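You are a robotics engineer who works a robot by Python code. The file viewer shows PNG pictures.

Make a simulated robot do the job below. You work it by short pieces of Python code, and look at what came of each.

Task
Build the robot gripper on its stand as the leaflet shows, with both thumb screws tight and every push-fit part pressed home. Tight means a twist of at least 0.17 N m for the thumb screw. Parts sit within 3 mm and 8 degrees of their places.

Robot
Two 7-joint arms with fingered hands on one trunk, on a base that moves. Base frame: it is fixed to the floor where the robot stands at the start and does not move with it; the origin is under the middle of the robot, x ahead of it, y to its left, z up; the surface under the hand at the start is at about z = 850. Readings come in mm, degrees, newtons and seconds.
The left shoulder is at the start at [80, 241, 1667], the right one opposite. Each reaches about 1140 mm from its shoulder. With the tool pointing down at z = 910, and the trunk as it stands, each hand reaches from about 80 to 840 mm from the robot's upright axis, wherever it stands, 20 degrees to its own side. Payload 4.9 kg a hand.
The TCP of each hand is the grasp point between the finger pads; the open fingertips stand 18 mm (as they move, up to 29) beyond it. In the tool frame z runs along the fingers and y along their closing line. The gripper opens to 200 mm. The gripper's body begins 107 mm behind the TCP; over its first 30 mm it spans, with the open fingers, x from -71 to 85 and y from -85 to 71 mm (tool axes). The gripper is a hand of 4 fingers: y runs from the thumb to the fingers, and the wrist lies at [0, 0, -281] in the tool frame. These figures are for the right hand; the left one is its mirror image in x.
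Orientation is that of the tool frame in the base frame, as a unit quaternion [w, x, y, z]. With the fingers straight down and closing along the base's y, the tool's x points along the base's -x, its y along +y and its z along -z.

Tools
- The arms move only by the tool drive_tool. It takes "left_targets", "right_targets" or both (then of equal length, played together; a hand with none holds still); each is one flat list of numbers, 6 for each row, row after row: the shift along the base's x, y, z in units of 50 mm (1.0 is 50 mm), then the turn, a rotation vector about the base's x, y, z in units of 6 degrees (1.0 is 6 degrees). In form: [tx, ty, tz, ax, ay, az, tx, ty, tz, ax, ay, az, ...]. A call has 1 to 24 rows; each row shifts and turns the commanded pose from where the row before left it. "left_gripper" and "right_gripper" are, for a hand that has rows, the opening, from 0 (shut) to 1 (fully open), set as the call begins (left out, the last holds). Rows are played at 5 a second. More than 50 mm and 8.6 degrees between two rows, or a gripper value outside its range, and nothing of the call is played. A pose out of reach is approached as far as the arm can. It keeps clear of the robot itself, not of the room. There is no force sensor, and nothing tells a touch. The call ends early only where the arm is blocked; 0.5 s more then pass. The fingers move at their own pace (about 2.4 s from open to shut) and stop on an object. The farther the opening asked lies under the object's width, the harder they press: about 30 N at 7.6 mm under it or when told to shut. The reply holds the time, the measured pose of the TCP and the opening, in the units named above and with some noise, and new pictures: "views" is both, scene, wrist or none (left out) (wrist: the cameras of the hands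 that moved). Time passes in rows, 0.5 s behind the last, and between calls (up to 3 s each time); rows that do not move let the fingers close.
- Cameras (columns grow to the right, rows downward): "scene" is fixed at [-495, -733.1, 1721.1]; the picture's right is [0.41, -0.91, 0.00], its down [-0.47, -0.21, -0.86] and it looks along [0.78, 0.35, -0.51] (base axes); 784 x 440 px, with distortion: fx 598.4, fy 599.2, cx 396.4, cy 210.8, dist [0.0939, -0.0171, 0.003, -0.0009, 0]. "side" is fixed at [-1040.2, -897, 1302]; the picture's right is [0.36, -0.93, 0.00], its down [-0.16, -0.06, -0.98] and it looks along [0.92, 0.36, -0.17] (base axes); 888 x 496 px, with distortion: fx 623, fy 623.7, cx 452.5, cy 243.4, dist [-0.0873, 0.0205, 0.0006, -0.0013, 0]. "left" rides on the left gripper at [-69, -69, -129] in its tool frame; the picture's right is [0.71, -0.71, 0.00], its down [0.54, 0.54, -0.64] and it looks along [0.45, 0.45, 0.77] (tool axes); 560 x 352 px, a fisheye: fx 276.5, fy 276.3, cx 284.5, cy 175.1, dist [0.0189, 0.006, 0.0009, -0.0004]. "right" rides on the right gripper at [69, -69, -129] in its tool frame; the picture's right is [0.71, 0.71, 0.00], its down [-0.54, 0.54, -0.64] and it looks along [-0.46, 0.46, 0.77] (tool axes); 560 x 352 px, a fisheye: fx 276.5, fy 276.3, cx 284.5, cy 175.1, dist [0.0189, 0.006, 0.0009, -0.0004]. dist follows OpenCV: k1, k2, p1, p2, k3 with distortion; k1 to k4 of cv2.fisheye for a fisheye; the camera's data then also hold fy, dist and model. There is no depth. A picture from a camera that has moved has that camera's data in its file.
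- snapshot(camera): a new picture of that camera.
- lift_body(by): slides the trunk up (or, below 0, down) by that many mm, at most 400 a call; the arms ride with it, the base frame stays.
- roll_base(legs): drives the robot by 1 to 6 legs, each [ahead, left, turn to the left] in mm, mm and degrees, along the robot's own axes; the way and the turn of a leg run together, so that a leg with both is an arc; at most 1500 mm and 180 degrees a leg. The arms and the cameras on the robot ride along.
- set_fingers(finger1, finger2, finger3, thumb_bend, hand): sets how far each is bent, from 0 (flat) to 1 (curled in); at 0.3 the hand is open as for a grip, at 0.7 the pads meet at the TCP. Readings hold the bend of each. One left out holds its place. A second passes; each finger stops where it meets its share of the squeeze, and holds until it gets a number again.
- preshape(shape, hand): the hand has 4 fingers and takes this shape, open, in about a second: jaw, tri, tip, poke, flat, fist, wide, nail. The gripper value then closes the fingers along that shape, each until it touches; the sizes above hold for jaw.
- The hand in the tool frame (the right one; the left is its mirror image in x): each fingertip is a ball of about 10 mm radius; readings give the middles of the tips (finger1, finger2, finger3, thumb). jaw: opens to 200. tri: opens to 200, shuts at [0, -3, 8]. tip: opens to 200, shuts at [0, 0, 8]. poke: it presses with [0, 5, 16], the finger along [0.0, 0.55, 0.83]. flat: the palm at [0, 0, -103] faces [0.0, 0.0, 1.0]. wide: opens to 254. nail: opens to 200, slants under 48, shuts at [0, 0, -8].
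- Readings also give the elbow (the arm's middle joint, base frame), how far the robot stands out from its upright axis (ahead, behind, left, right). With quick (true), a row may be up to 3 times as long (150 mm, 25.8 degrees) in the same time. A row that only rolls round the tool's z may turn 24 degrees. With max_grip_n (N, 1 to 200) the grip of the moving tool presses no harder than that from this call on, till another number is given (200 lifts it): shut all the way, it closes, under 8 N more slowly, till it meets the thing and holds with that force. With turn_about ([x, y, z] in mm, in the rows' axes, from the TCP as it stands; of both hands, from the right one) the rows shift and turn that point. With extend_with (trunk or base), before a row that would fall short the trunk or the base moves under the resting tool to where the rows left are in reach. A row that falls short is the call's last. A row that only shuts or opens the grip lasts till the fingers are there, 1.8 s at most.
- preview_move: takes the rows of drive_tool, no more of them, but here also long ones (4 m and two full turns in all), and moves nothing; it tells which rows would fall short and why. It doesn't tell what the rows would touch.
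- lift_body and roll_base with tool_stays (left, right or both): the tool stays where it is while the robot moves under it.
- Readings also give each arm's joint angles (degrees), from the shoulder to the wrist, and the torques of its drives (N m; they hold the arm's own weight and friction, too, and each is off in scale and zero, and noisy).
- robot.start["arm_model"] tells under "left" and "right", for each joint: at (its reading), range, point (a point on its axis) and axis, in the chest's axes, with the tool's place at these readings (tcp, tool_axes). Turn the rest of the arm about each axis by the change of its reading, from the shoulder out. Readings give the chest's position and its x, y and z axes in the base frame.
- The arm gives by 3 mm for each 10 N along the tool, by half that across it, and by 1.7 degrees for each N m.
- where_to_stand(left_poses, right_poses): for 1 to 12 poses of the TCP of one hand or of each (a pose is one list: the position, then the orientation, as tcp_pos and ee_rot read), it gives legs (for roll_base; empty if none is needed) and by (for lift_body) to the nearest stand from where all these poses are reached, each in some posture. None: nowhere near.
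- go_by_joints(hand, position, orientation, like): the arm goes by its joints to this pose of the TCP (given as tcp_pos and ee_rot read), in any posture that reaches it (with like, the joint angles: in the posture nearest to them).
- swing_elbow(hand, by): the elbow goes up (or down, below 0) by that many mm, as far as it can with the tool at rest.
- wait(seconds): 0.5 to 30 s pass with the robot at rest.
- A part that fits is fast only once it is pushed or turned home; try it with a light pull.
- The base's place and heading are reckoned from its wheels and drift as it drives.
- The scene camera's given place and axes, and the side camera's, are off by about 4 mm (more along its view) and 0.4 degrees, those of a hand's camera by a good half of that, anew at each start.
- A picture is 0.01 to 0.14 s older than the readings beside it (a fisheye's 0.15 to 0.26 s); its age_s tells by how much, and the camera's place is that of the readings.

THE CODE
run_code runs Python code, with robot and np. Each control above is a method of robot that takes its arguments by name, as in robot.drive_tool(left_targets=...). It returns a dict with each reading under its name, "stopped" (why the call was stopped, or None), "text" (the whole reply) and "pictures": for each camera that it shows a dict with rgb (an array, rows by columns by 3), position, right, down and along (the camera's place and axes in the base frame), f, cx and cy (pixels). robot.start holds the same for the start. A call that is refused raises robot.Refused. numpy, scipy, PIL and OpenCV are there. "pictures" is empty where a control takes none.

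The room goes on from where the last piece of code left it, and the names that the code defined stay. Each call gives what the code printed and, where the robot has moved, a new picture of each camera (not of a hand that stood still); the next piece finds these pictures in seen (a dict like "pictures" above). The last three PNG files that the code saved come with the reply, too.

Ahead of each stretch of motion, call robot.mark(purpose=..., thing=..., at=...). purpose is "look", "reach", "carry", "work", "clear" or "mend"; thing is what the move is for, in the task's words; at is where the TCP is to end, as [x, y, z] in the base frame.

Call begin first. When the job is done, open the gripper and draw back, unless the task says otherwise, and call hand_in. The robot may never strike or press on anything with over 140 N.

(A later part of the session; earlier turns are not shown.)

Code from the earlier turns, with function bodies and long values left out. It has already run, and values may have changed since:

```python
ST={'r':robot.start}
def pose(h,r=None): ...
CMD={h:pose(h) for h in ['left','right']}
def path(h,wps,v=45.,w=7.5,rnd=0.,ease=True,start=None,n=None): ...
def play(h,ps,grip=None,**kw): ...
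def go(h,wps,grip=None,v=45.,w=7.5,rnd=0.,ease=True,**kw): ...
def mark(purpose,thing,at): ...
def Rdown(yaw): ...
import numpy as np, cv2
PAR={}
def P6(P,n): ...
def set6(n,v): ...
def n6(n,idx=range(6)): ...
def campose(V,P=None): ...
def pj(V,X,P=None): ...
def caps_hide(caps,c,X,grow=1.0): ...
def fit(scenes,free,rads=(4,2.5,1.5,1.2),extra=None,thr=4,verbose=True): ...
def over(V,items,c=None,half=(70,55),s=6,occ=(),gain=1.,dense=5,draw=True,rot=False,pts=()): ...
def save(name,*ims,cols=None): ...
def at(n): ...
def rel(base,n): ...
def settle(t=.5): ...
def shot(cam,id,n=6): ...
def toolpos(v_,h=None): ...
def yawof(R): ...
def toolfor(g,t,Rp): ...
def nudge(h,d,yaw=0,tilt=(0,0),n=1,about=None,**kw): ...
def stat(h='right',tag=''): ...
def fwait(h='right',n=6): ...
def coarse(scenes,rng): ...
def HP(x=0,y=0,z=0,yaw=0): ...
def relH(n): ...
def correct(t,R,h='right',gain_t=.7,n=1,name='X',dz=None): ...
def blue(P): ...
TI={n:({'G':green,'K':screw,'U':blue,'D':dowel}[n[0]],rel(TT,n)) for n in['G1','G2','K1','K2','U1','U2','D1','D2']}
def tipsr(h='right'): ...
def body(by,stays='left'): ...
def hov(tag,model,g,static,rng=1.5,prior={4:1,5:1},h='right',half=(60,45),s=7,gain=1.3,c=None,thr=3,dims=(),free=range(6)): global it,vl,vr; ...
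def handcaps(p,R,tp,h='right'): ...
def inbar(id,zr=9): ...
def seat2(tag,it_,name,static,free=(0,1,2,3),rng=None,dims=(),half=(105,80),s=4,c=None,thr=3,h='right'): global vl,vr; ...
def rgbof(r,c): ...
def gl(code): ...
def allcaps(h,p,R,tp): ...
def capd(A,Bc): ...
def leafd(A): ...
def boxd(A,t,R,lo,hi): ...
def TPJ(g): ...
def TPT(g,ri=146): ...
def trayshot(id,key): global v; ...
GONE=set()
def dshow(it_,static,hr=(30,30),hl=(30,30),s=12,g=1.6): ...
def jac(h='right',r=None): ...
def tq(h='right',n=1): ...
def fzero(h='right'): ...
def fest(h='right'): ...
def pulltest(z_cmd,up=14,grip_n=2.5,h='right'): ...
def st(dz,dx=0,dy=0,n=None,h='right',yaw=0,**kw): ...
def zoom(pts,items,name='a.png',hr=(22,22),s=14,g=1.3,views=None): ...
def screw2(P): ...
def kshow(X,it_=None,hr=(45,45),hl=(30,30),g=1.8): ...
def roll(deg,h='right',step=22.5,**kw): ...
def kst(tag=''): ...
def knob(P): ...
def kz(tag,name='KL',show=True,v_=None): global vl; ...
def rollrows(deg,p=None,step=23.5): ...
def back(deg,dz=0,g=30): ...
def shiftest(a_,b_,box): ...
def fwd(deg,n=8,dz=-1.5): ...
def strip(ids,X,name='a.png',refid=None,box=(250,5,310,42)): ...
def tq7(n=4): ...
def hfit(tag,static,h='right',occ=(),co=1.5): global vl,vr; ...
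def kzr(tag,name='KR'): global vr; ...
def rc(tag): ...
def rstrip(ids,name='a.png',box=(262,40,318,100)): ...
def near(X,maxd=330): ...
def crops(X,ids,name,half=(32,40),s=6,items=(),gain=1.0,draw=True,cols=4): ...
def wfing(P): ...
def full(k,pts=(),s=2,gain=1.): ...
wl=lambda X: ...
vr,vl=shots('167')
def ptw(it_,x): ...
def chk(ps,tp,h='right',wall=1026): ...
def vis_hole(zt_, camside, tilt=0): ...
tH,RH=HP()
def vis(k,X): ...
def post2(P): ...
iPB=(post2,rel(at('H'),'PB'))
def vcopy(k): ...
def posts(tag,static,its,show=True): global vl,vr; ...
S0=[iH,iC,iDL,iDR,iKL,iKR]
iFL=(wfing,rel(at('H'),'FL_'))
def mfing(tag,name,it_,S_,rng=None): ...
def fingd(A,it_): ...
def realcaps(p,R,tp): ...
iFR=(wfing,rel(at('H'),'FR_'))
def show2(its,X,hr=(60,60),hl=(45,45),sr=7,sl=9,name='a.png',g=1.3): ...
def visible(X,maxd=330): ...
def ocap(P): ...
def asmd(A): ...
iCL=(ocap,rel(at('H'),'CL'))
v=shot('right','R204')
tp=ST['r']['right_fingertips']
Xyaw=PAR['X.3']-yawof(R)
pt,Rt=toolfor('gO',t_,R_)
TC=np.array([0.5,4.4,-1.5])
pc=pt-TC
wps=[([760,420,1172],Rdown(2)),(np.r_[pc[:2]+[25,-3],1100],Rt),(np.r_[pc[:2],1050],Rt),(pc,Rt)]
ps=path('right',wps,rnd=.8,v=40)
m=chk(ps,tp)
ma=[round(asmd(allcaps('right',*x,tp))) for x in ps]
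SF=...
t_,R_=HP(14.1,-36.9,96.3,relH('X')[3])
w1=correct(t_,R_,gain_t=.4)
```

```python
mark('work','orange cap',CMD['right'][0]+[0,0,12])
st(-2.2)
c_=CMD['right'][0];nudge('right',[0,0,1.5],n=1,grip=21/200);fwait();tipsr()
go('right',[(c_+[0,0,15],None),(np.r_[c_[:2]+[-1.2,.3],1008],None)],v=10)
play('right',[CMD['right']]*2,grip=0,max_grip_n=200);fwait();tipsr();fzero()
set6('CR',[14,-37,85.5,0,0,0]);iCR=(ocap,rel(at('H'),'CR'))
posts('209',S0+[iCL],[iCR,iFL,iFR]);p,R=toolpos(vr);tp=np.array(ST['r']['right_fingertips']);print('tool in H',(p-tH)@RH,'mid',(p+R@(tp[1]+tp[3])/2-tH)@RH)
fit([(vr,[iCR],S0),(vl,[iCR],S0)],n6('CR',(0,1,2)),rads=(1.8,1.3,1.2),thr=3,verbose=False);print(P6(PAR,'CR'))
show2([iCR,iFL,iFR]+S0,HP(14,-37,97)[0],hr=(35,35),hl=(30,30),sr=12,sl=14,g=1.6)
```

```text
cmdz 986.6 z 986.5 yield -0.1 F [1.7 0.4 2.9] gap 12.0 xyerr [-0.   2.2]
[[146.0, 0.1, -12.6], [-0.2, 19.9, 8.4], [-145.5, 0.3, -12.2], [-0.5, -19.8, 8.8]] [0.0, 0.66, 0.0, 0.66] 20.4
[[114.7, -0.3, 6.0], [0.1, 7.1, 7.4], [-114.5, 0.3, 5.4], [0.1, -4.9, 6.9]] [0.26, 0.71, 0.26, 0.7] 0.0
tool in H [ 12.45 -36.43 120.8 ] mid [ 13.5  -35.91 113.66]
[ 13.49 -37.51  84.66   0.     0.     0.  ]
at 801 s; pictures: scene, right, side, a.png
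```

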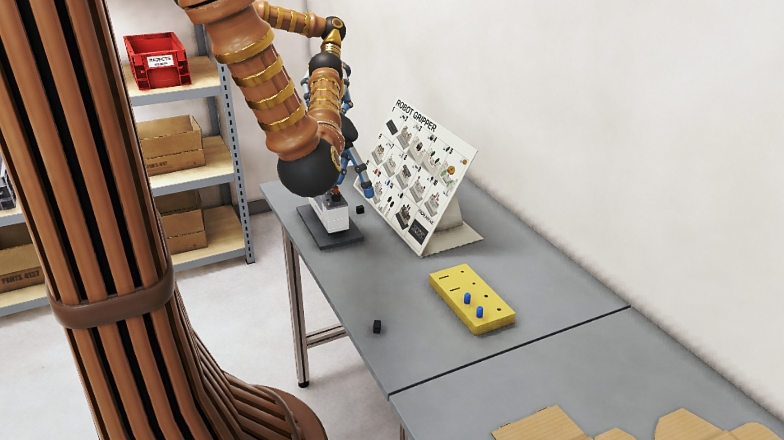

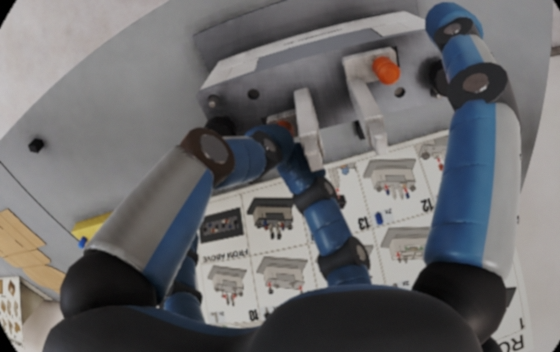

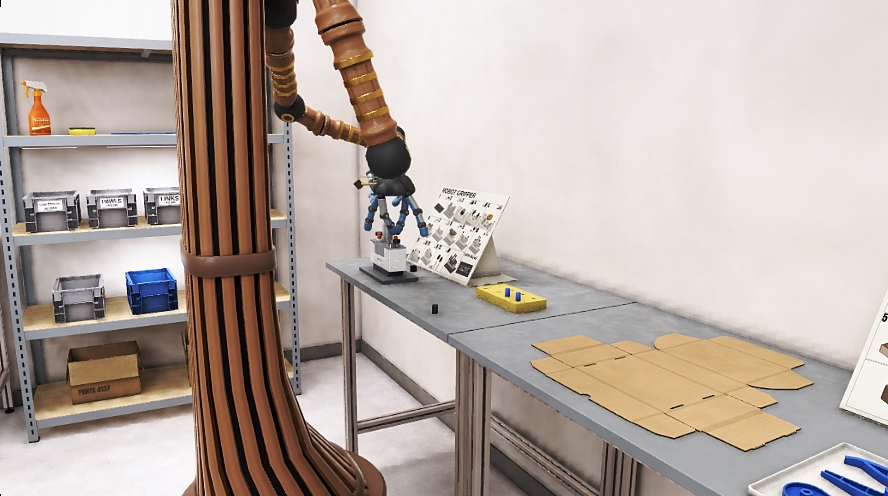

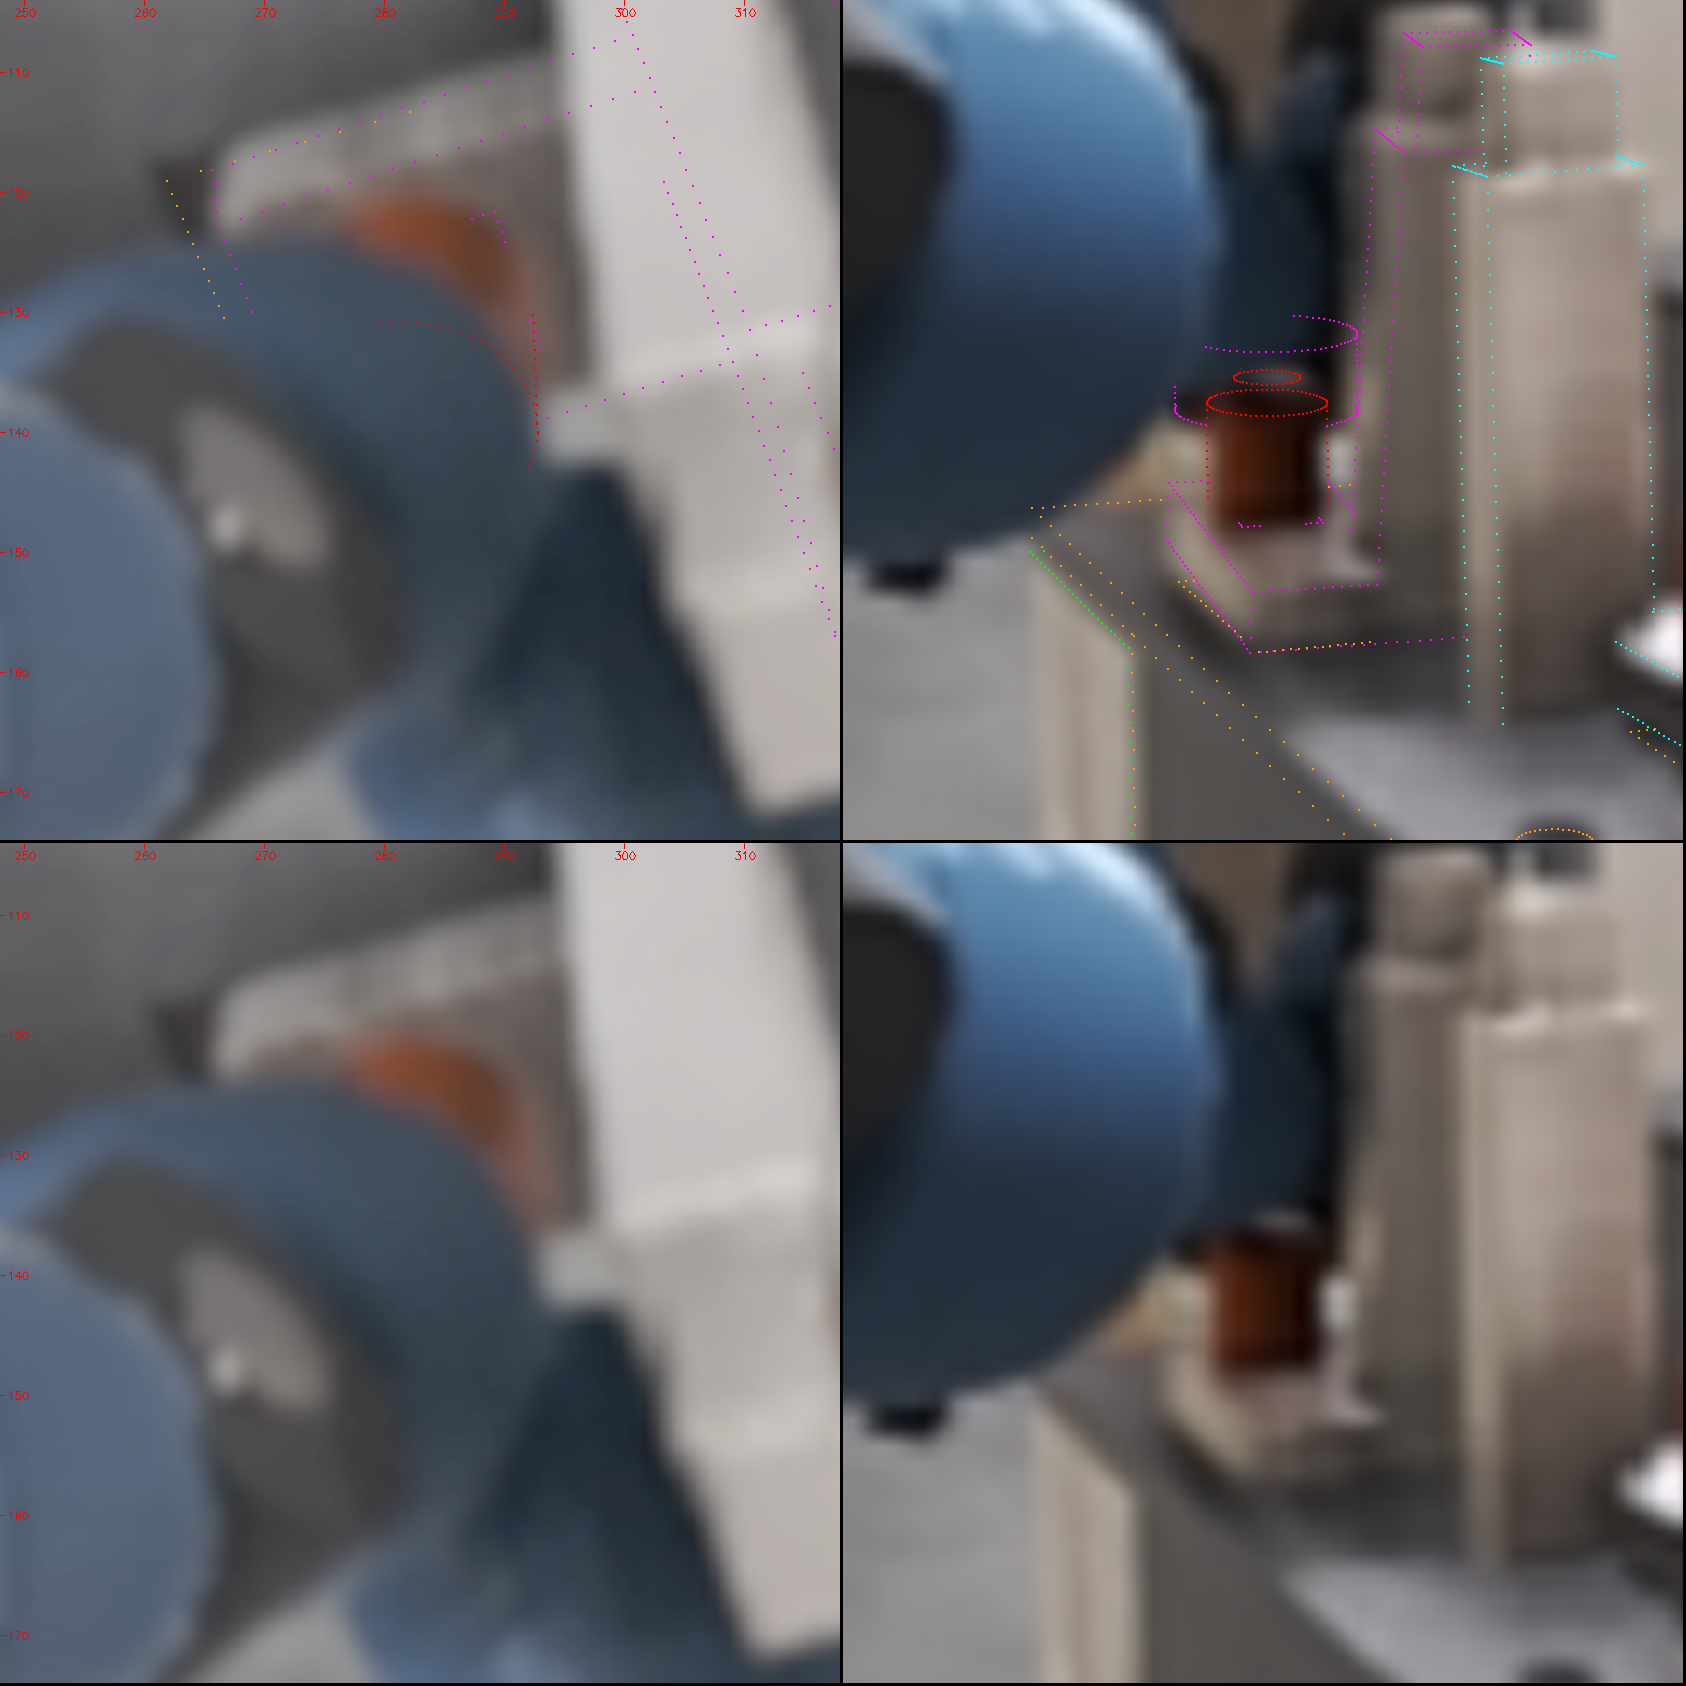

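```python
nudge('right',[-.3,-1.3,-2.5],n=1);fzero()
for i in range(7):
    F=st(-3.2)
    if F>25: break
settle();print(fest())
c_=CMD['right'][0];go('right',[(np.r_[c_[:2],1005.5],None)],v=10);play('right',[CMD['right']]*2,grip=22/200);fwait();tipsr()
go('right',[(np.r_[c_[:2]+[1.2,.2],989.5],None)],v=8);settle()
posts('210',S0+[iCL],[iCR,iFL,iFR]);p,R=toolpos(vr);print('tool in H',(p-tH)@RH);v0r,v0l=vr,vl
fit([(vr,[iCR],S0),(vl,[iCR],S0)],n6('CR',(0,1,2)),rads=(1.8,1.3,1.2),thr=3,verbose=False);print(P6(PAR,'CR'))
play('right',[CMD['right']]*2,grip=0,max_grip_n=3);fwait();tipsr();fzero();z0=pose('right')[0][2]
for i in range(2):
    nudge('right',[0,0,3.2],n=1);print('dz %.1f F'%(pose('right')[0][2]-z0),fest().round(1),'gap',ST['r']['right_finger_gap'])
settle();posts('211',S0+[iCL],[iCR,iFL,iFR]);X_=HP(14,-37,97)[0][None]
save('a.png',*[over(v_,[iCR]+S0,c=pj(v_,X_)[0],half=(30,30),s=13,gain=1.5,rot=v_['cam']=='left') for v_ in(v0r,v0l,vr,vl)],cols=2)
```

```text
cmdz 1002.3 z 1003.8 yield 1.5 F [1.8 0.9 3.2] gap 0.0 xyerr [1.3 2.2]
cmdz 999.1 z 1001.2 yield 2.1 F [1.3 1.  5. ] gap 0.0 xyerr [2.6 1.9]
cmdz 995.9 z 1000.1 yield 4.2 F [ 3.2  1.7 10.4] gap 0.0 xyerr [1.3 3.1]
cmdz 992.7 z 999.7 yield 7.0 F [ 1.3 -1.2 18. ] gap 0.0 xyerr [1.4 3.4]
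cmdz 989.5 z 999.9 yield 10.4 F [ 0.7 -2.2 25.1] gap 0.0 xyerr [1.4 1.8]
[-0.02 -2.45 24.03]
[[146.1, -0.2, -13.1], [-0.6, 20.9, 8.6], [-146.3, -0.3, -13.2], [-0.4, -20.6, 7.5]] [0.0, 0.66, 0.0, 0.66] 21.6
tool in H [ 12.21 -37.77 102.9 ]
[ 13.04 -37.06  85.     0.     0.     0.  ]
[[131.5, 0.4, -2.9], [0.1, 14.4, 8.6], [-132.2, -0.1, -2.5], [0.1, -14.5, 7.9]] [0.16, 0.68, 0.14, 0.68] 8.5
dz 3.4 F [-0.5  0.7 -1.8] gap 8.5
dz 7.4 F [-0.9 -0.2  0.9] gap 9.4
at 814 s; pictures: scene, right, side, a.png
```

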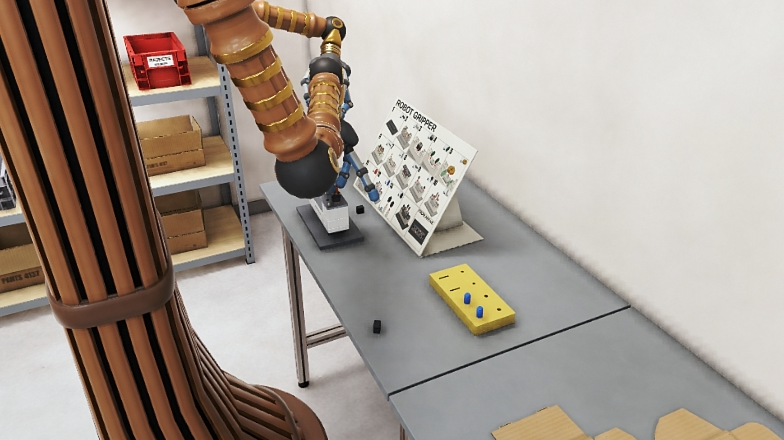

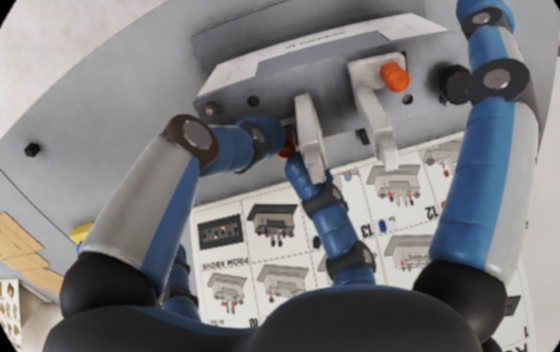

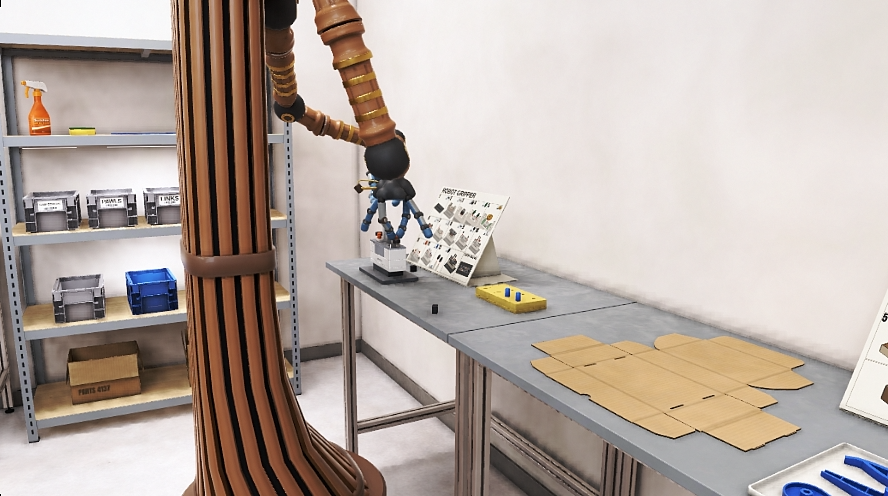

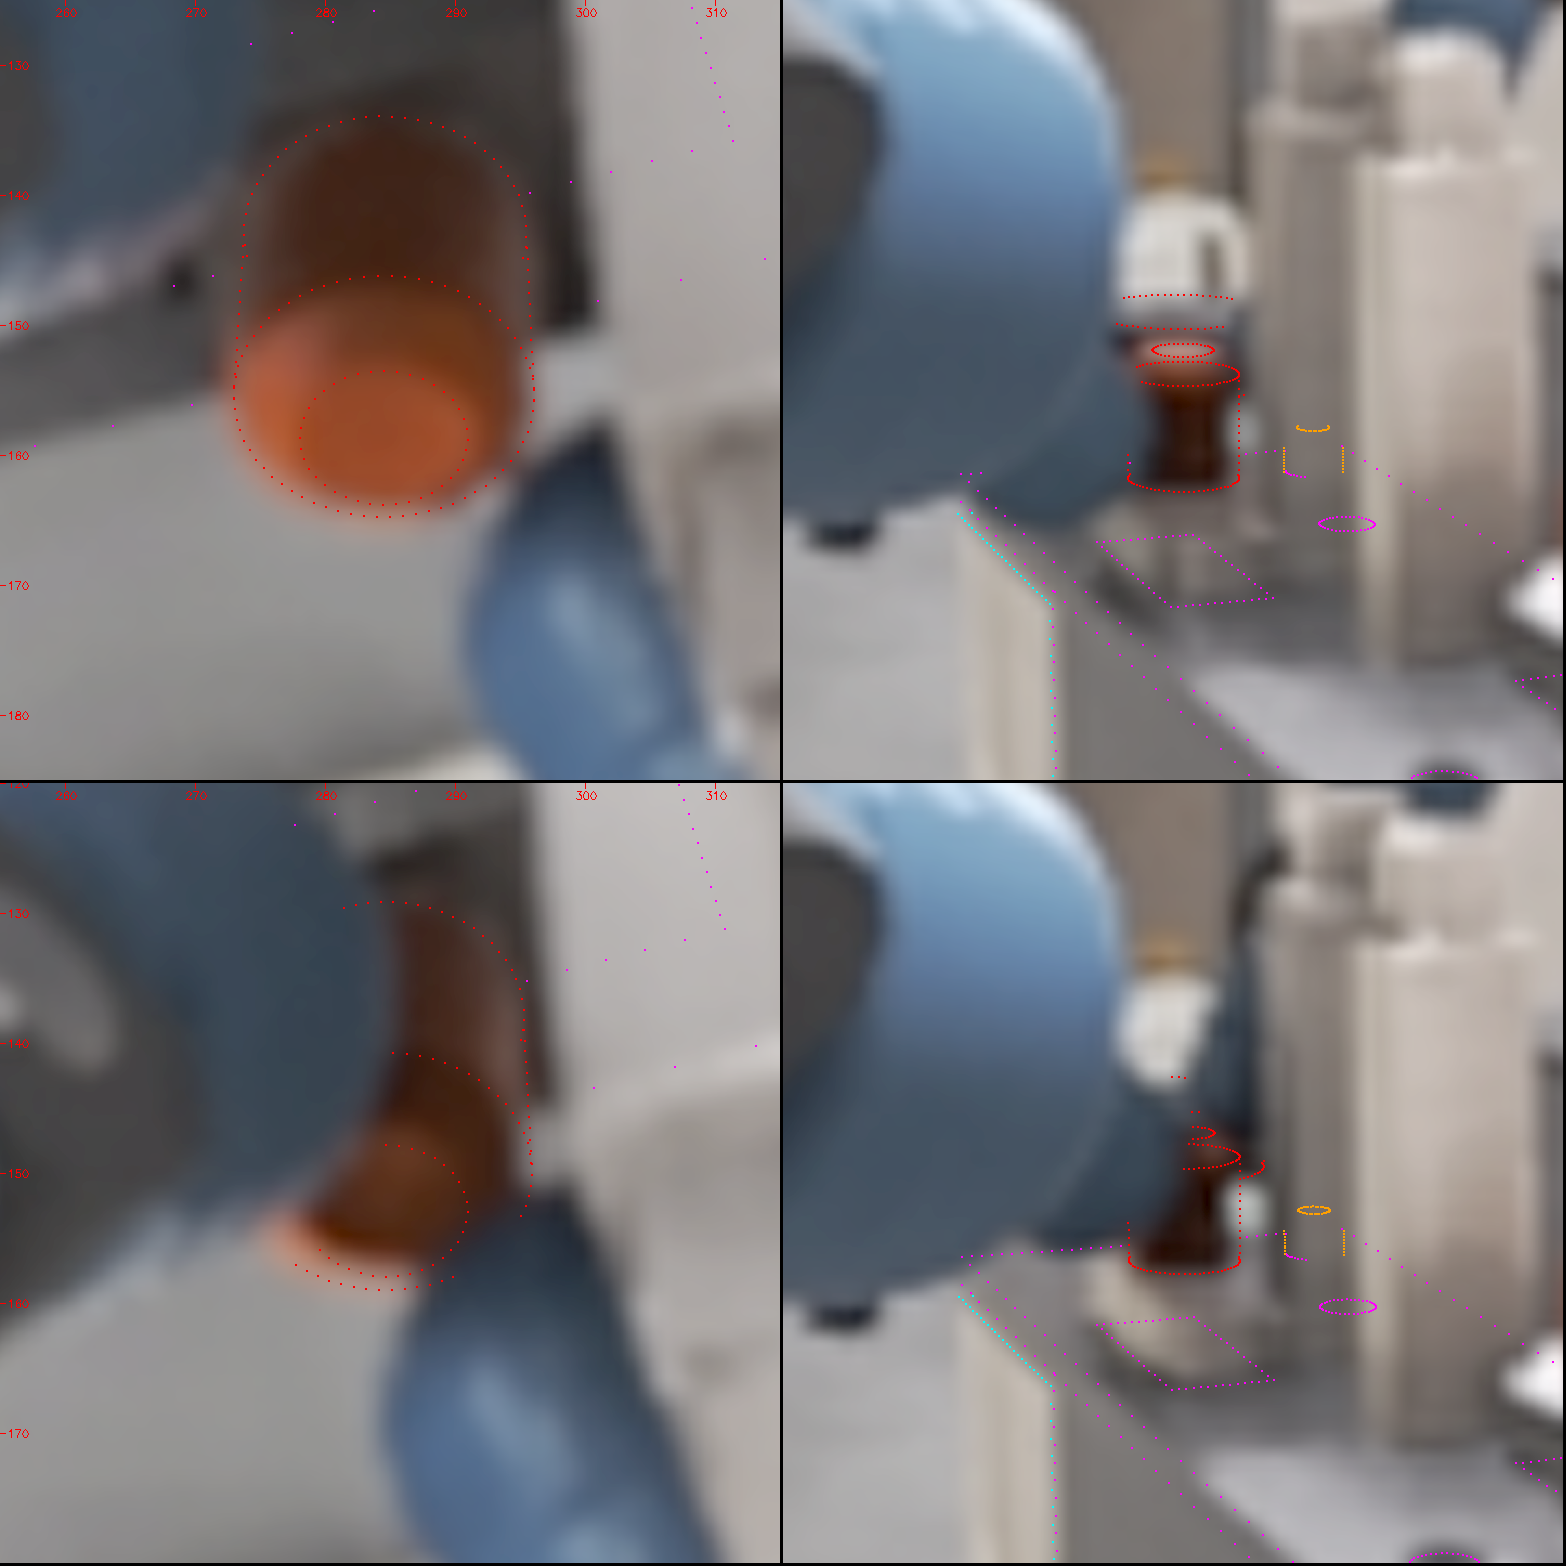

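```python
c_=CMD['right'][0];mark('clear','orange cap',c_+[0,0,66])
play('right',[CMD['right']],grip=24/200);go('right',[(np.r_[c_[:2],1030],None)],v=14);settle()
posts('212',S0+[iCL],[iCR,iFL,iFR])
set6('FR_',[13.5,-37.3,77.3,180,-2,-1])
for nm,it_,ot in[('FR_',iFR,iFL),('FL_',iFL,iFR)]:
    coarse([(vr,[it_],S0+[ot,iCL,iCR]),(vl,[it_],S0+[ot,iCL,iCR])],{nm+'.4':(2,.5),nm+'.5':(2,.5)})
    fit([(vr,[it_],S0+[ot,iCL,iCR]),(vl,[it_],S0+[ot,iCL,iCR])],n6(nm),rads=(2,1.5,1.2),thr=2.5,verbose=False);print(nm,P6(PAR,nm))
for nm,it_ in[('CR',iCR),('CL',iCL)]:
    fit([(vr,[it_],S0),(vl,[it_],S0)],n6(nm,(0,1,2)),rads=(1.8,1.3,1.2),thr=3,verbose=False);print(nm,P6(PAR,nm))
SF=S0+[iFL,iFR,iCL,iCR]
show2(SF,HP(0,0,105)[0],hr=(75,55),hl=(45,45),sr=6,sl=8)
def cyld(A,c,r,z0,z1):
    m=1e9
    for a0,a1,ra in A:
        for s in np.linspace(0,1,12):
            q=(a0+(a1-a0)*s-tH)@RH;m=min(m,np.hypot(max(0,np.hypot(q[0]-c[0],q[1]-c[1])-r),max(0,z0-q[2],q[2]-z1))-ra)
    return m
for sg,cn in[(1,'CL'),(-1,'CR')]:
  for yw in(-22,-18,-14,-10,-6):
    p_,_=HP(13.5*sg,49.9*sg,73.4+24);A=allcaps('right',p_,Rdown(yw+PAR['H.3']),TPT(11,120))
    print(sg,yw,'knob %.1f cap %.1f fing %.1f'%(cyld(A,[0,79*sg],12,87,97.1),cyld(A,P6(PAR,cn),6.9,84,99.5),min(fingd(A,iFL),fingd(A,iFR))),'left sees',not caps_hide(handcaps(p_+[0,0,12],Rdown(yw),TPT(11,120),'right'),campose(vl)[0],HP(13.5*sg,49.9*sg,78)[0][None])[0])
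chk([(HP(13.5,50,100)[0],Rdown(-16)),(HP(13.5,50,170)[0],Rdown(-16))],TPT(22))
```

```text
FR_ [ 13.68 -37.05  76.79 182.68  -1.39  -0.91]
FL_ [-13.76  36.87  77.6   -0.07   1.47   0.25]
CR [ 13.2  -37.2   84.85   0.     0.     0.  ]
CL [-13.39  36.76  84.22   0.     0.     0.  ]
1 -22 knob -2.4 cap 3.0 fing 9.4 left sees False
1 -18 knob -0.9 cap 1.5 fing 8.2 left sees False
1 -14 knob 0.6 cap -0.0 fing 8.5 left sees True
1 -10 knob 1.9 cap -1.6 fing 9.7 left sees True
1 -6 knob 3.2 cap -3.2 fing 10.6 left sees True
-1 -22 knob -2.4 cap 2.5 fing 10.6 left sees False
-1 -18 knob -0.9 cap 1.0 fing 9.2 left sees False
-1 -14 knob 0.6 cap -0.5 fing 9.1 left sees True
-1 -10 knob 1.9 cap -2.1 fing 10.1 left sees True
-1 -6 knob 3.2 cap -3.7 fing 10.8 left sees True
clear leaflet 135 wall 404 other hand 32
at 818 s; pictures: scene, right, side, a.png
```

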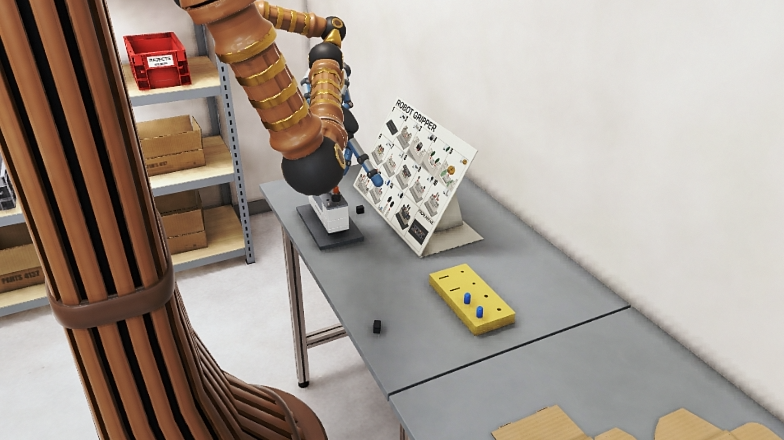

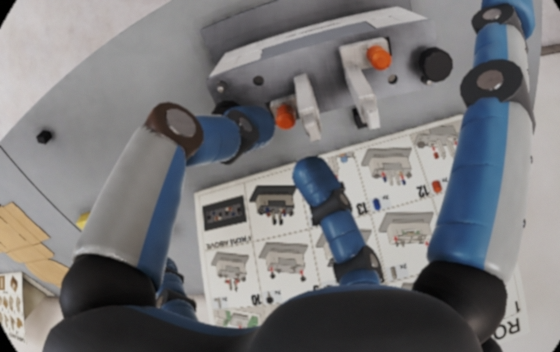

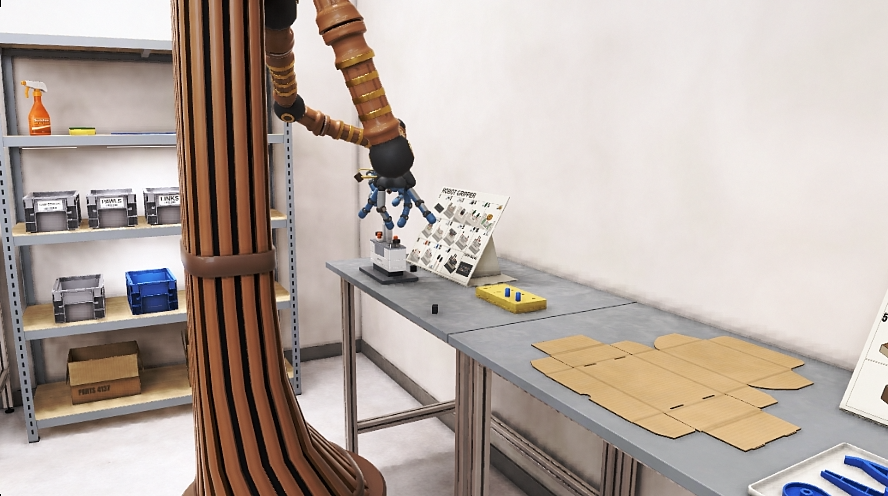

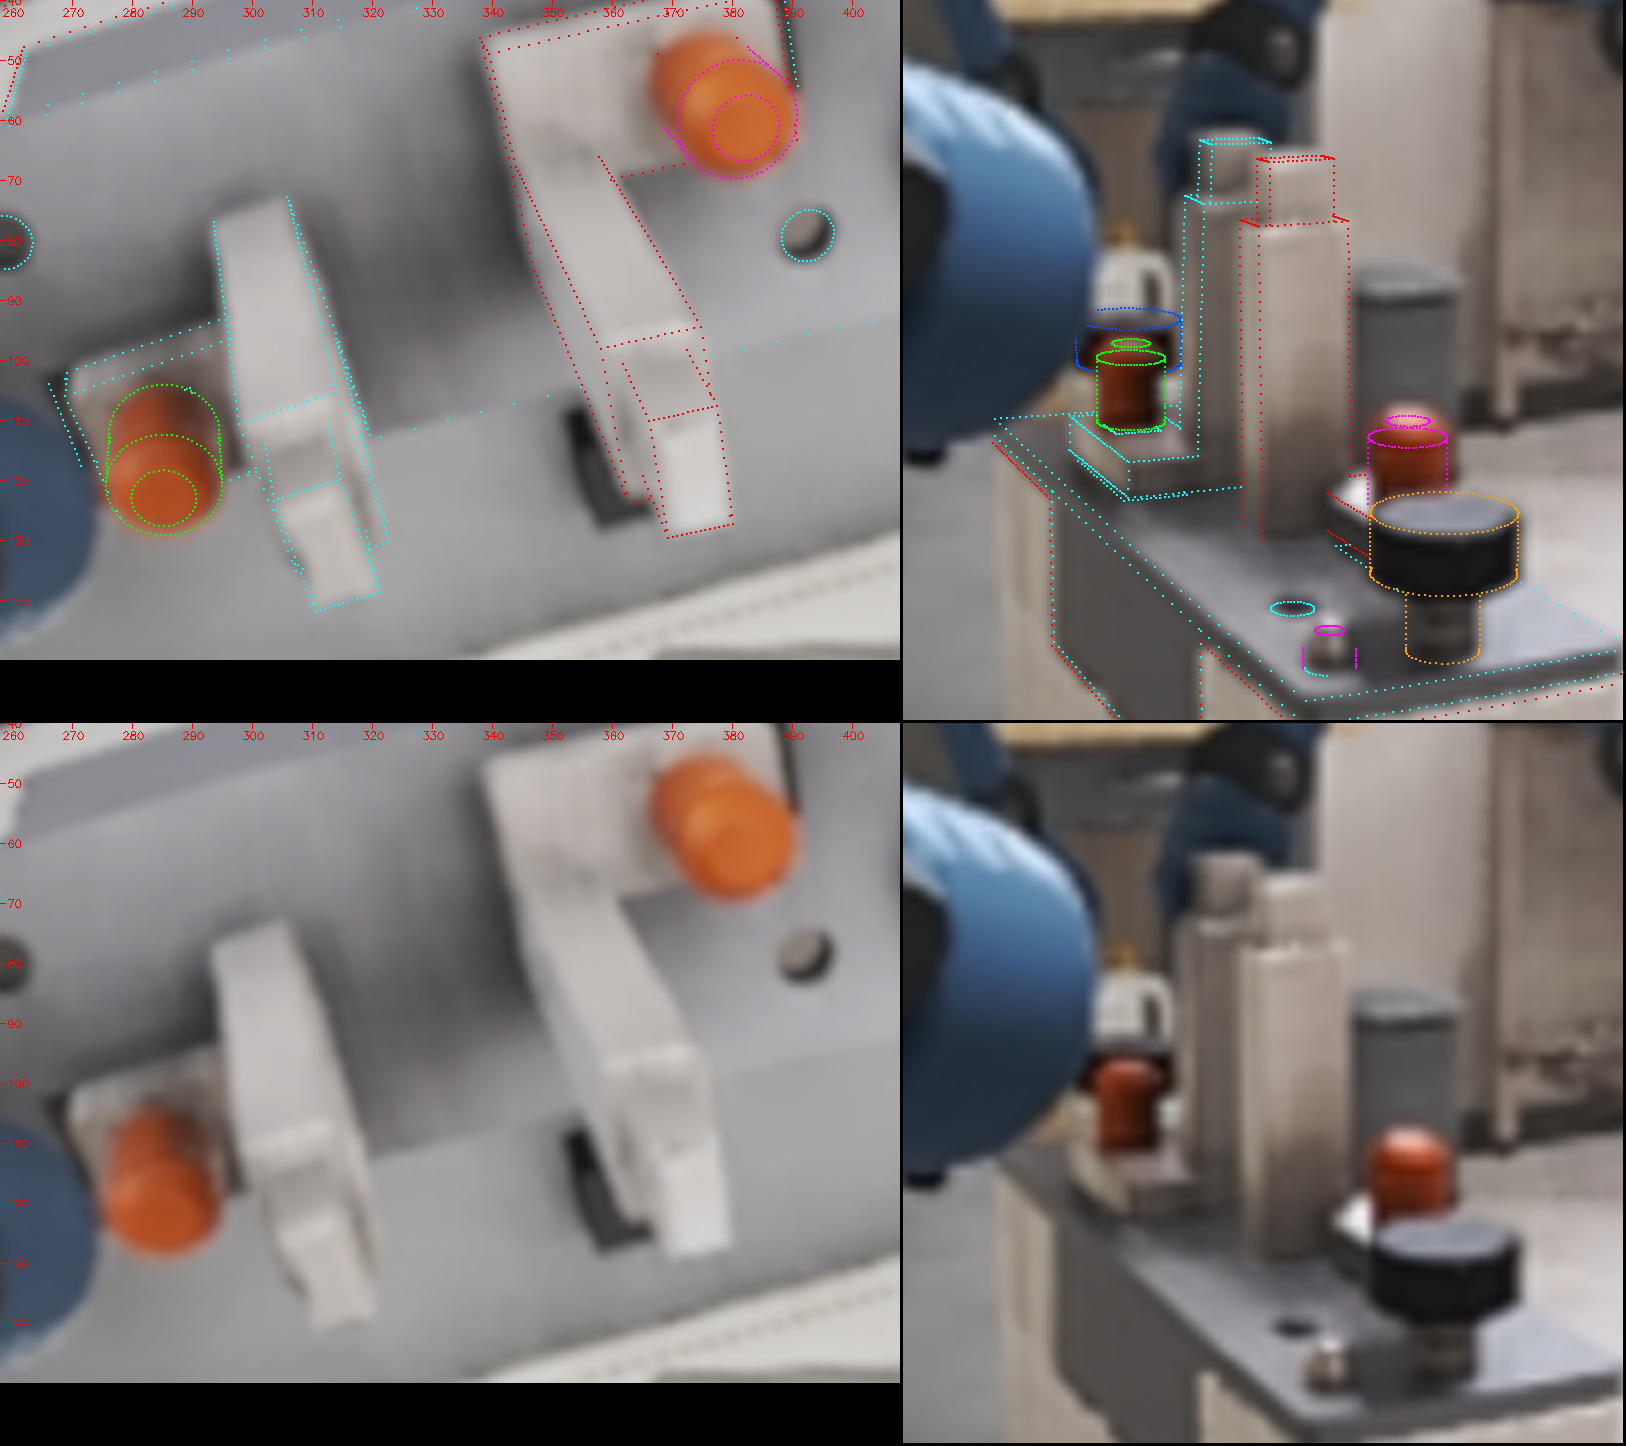

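```python
GONE.add('K2');RU=Rdown(-16.8);u1=TI['U1'][1](PAR,None)[0];print(u1);c0=CMD['right'][0];tp=TPT(24)
ps=path('right',[(c0+[2,-15,35],None),([575,230,1065],Rdown(8)),([670,20,1000],RU),(np.r_[u1[:2]+[0,-2],960],RU),(np.r_[u1[:2]+[0,-2],932],RU)],rnd=.9,v=44)
m=chk(ps,tp);ma=min(asmd(allcaps('right',*x,tp)) for x in ps);print(ma,len(ps))
if m[0]>15 and m[2]>15 and ma>5:
    mark('reach','blue peg',u1+[0,0,24]);play('right',ps);settle();stat();tipsr()
    S_=trayshot('R213','U1')
    save('a.png',over(v,[TI['U1']]+S_,c=(283,130),half=(110,80),s=5,gain=1.2))
```

```text
[687.46 -13.4  876.19]
clear leaflet 57 wall 265 other hand 158
25.06108032427484 14
 t 821.4 cmd [687.46 -15.4  932.  ] err [ 0.35  0.93 -2.2 ] rot [-0.1 -0.1  0.3] gap 23.4 tq [ 1.   16.51  8.5   5.89 -0.27 -0.18 -0.23]
[[144.6, -0.5, -11.2], [0.7, 21.4, 8.3], [-146.7, -1.0, -13.4], [0.4, -20.3, 7.5]] [0.0, 0.65, 0.0, 0.66] 23.4
tool-cmd [ 0.07 -0.57 -2.  ] part-tool [ -0.07   2.57 -53.81]
at 821 s; pictures: scene, right, side, a.png
```

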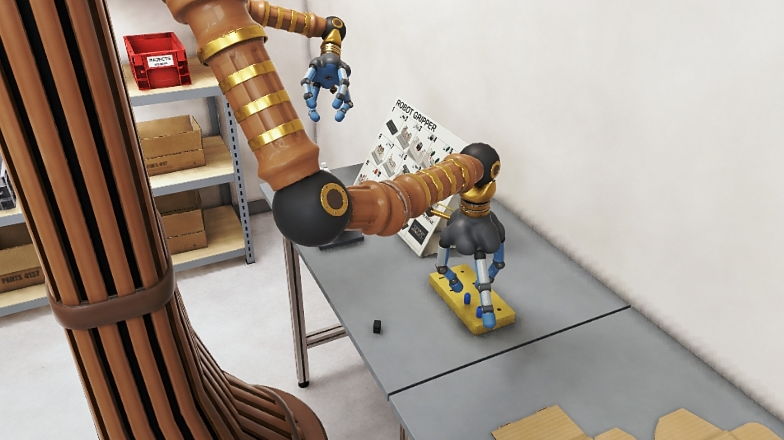

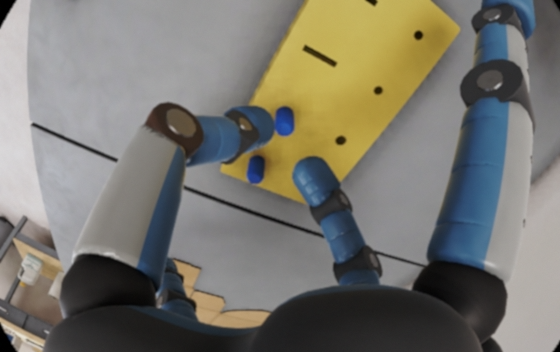

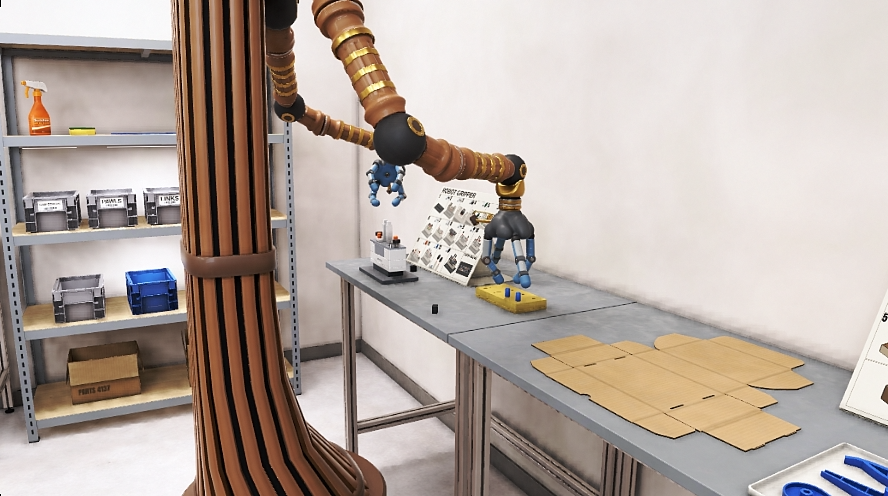

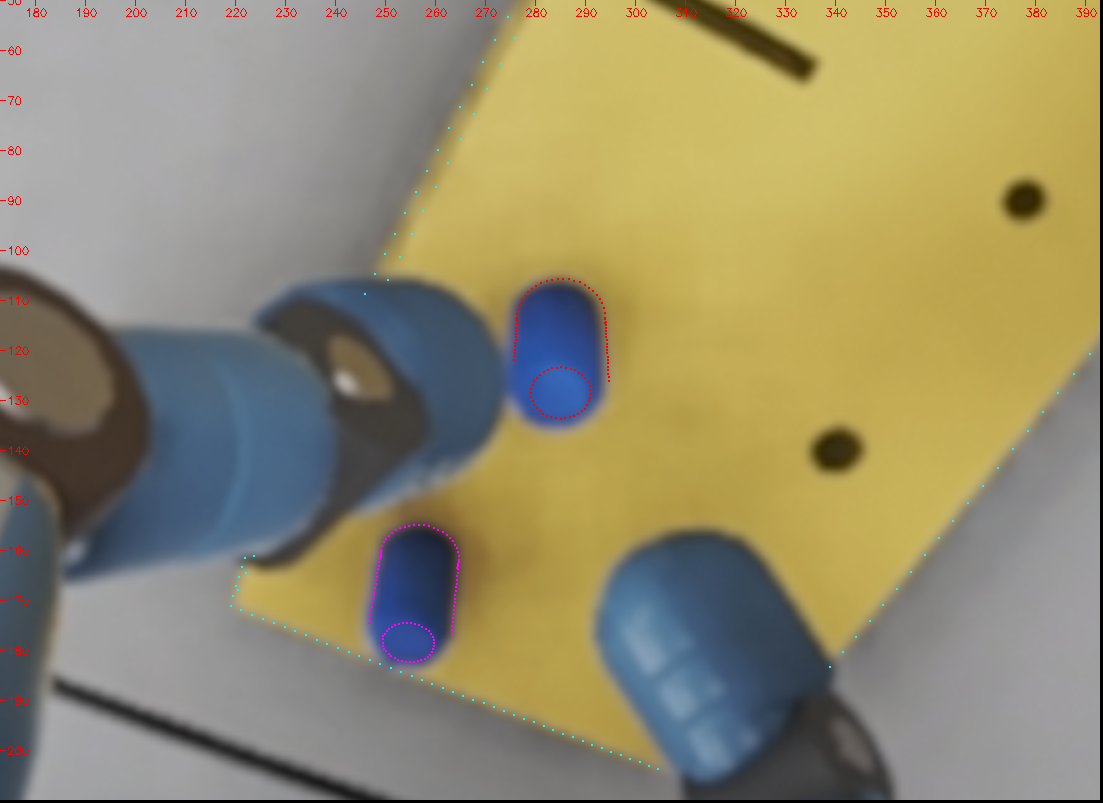

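```python
c_=CMD['right'][0]+[-.5,2.3,0]
go('right',[(np.r_[c_[:2],918],None),(np.r_[c_[:2],900.3],None)],v=12);settle()
S_=trayshot('R214','U1');iX=(blue,at('X'));set6('X',[*u1,0,0,0]);fit([(v,[iX])],n6('X',(0,1)),rads=(2,1.3),thr=3,verbose=False)
p,R=toolpos(v);tp=np.array(ST['r']['right_fingertips']);mid=p+R@(tp[1]+tp[3])/2;d_=(ptw(iX,[0,0,15])-mid)@R;print(P6(PAR,'X'),'in tool',d_)
if abs(d_[0])<.9 and abs(d_[1])<1.8:
    play('right',[CMD['right']]*2,grip=0,max_grip_n=7);fwait();tipsr()
v2=shot('right','R215');set6('v_R215',P6(PAR,'v_R214'))
save('a.png',over(v,[iX],c=(283,145),half=(40,40),s=10,gain=1.3),over(v2,[iX],c=(283,145),half=(40,40),s=10,gain=1.3))
```

```text
tool-cmd [-0.56  1.02 -2.  ] part-tool [  1.06  -1.32 -22.11]
[687.03 -13.65 876.19   0.     0.     0.  ] in tool [-1.85  0.48 -0.78]
at 823 s; pictures: scene, right, side, a.png
```

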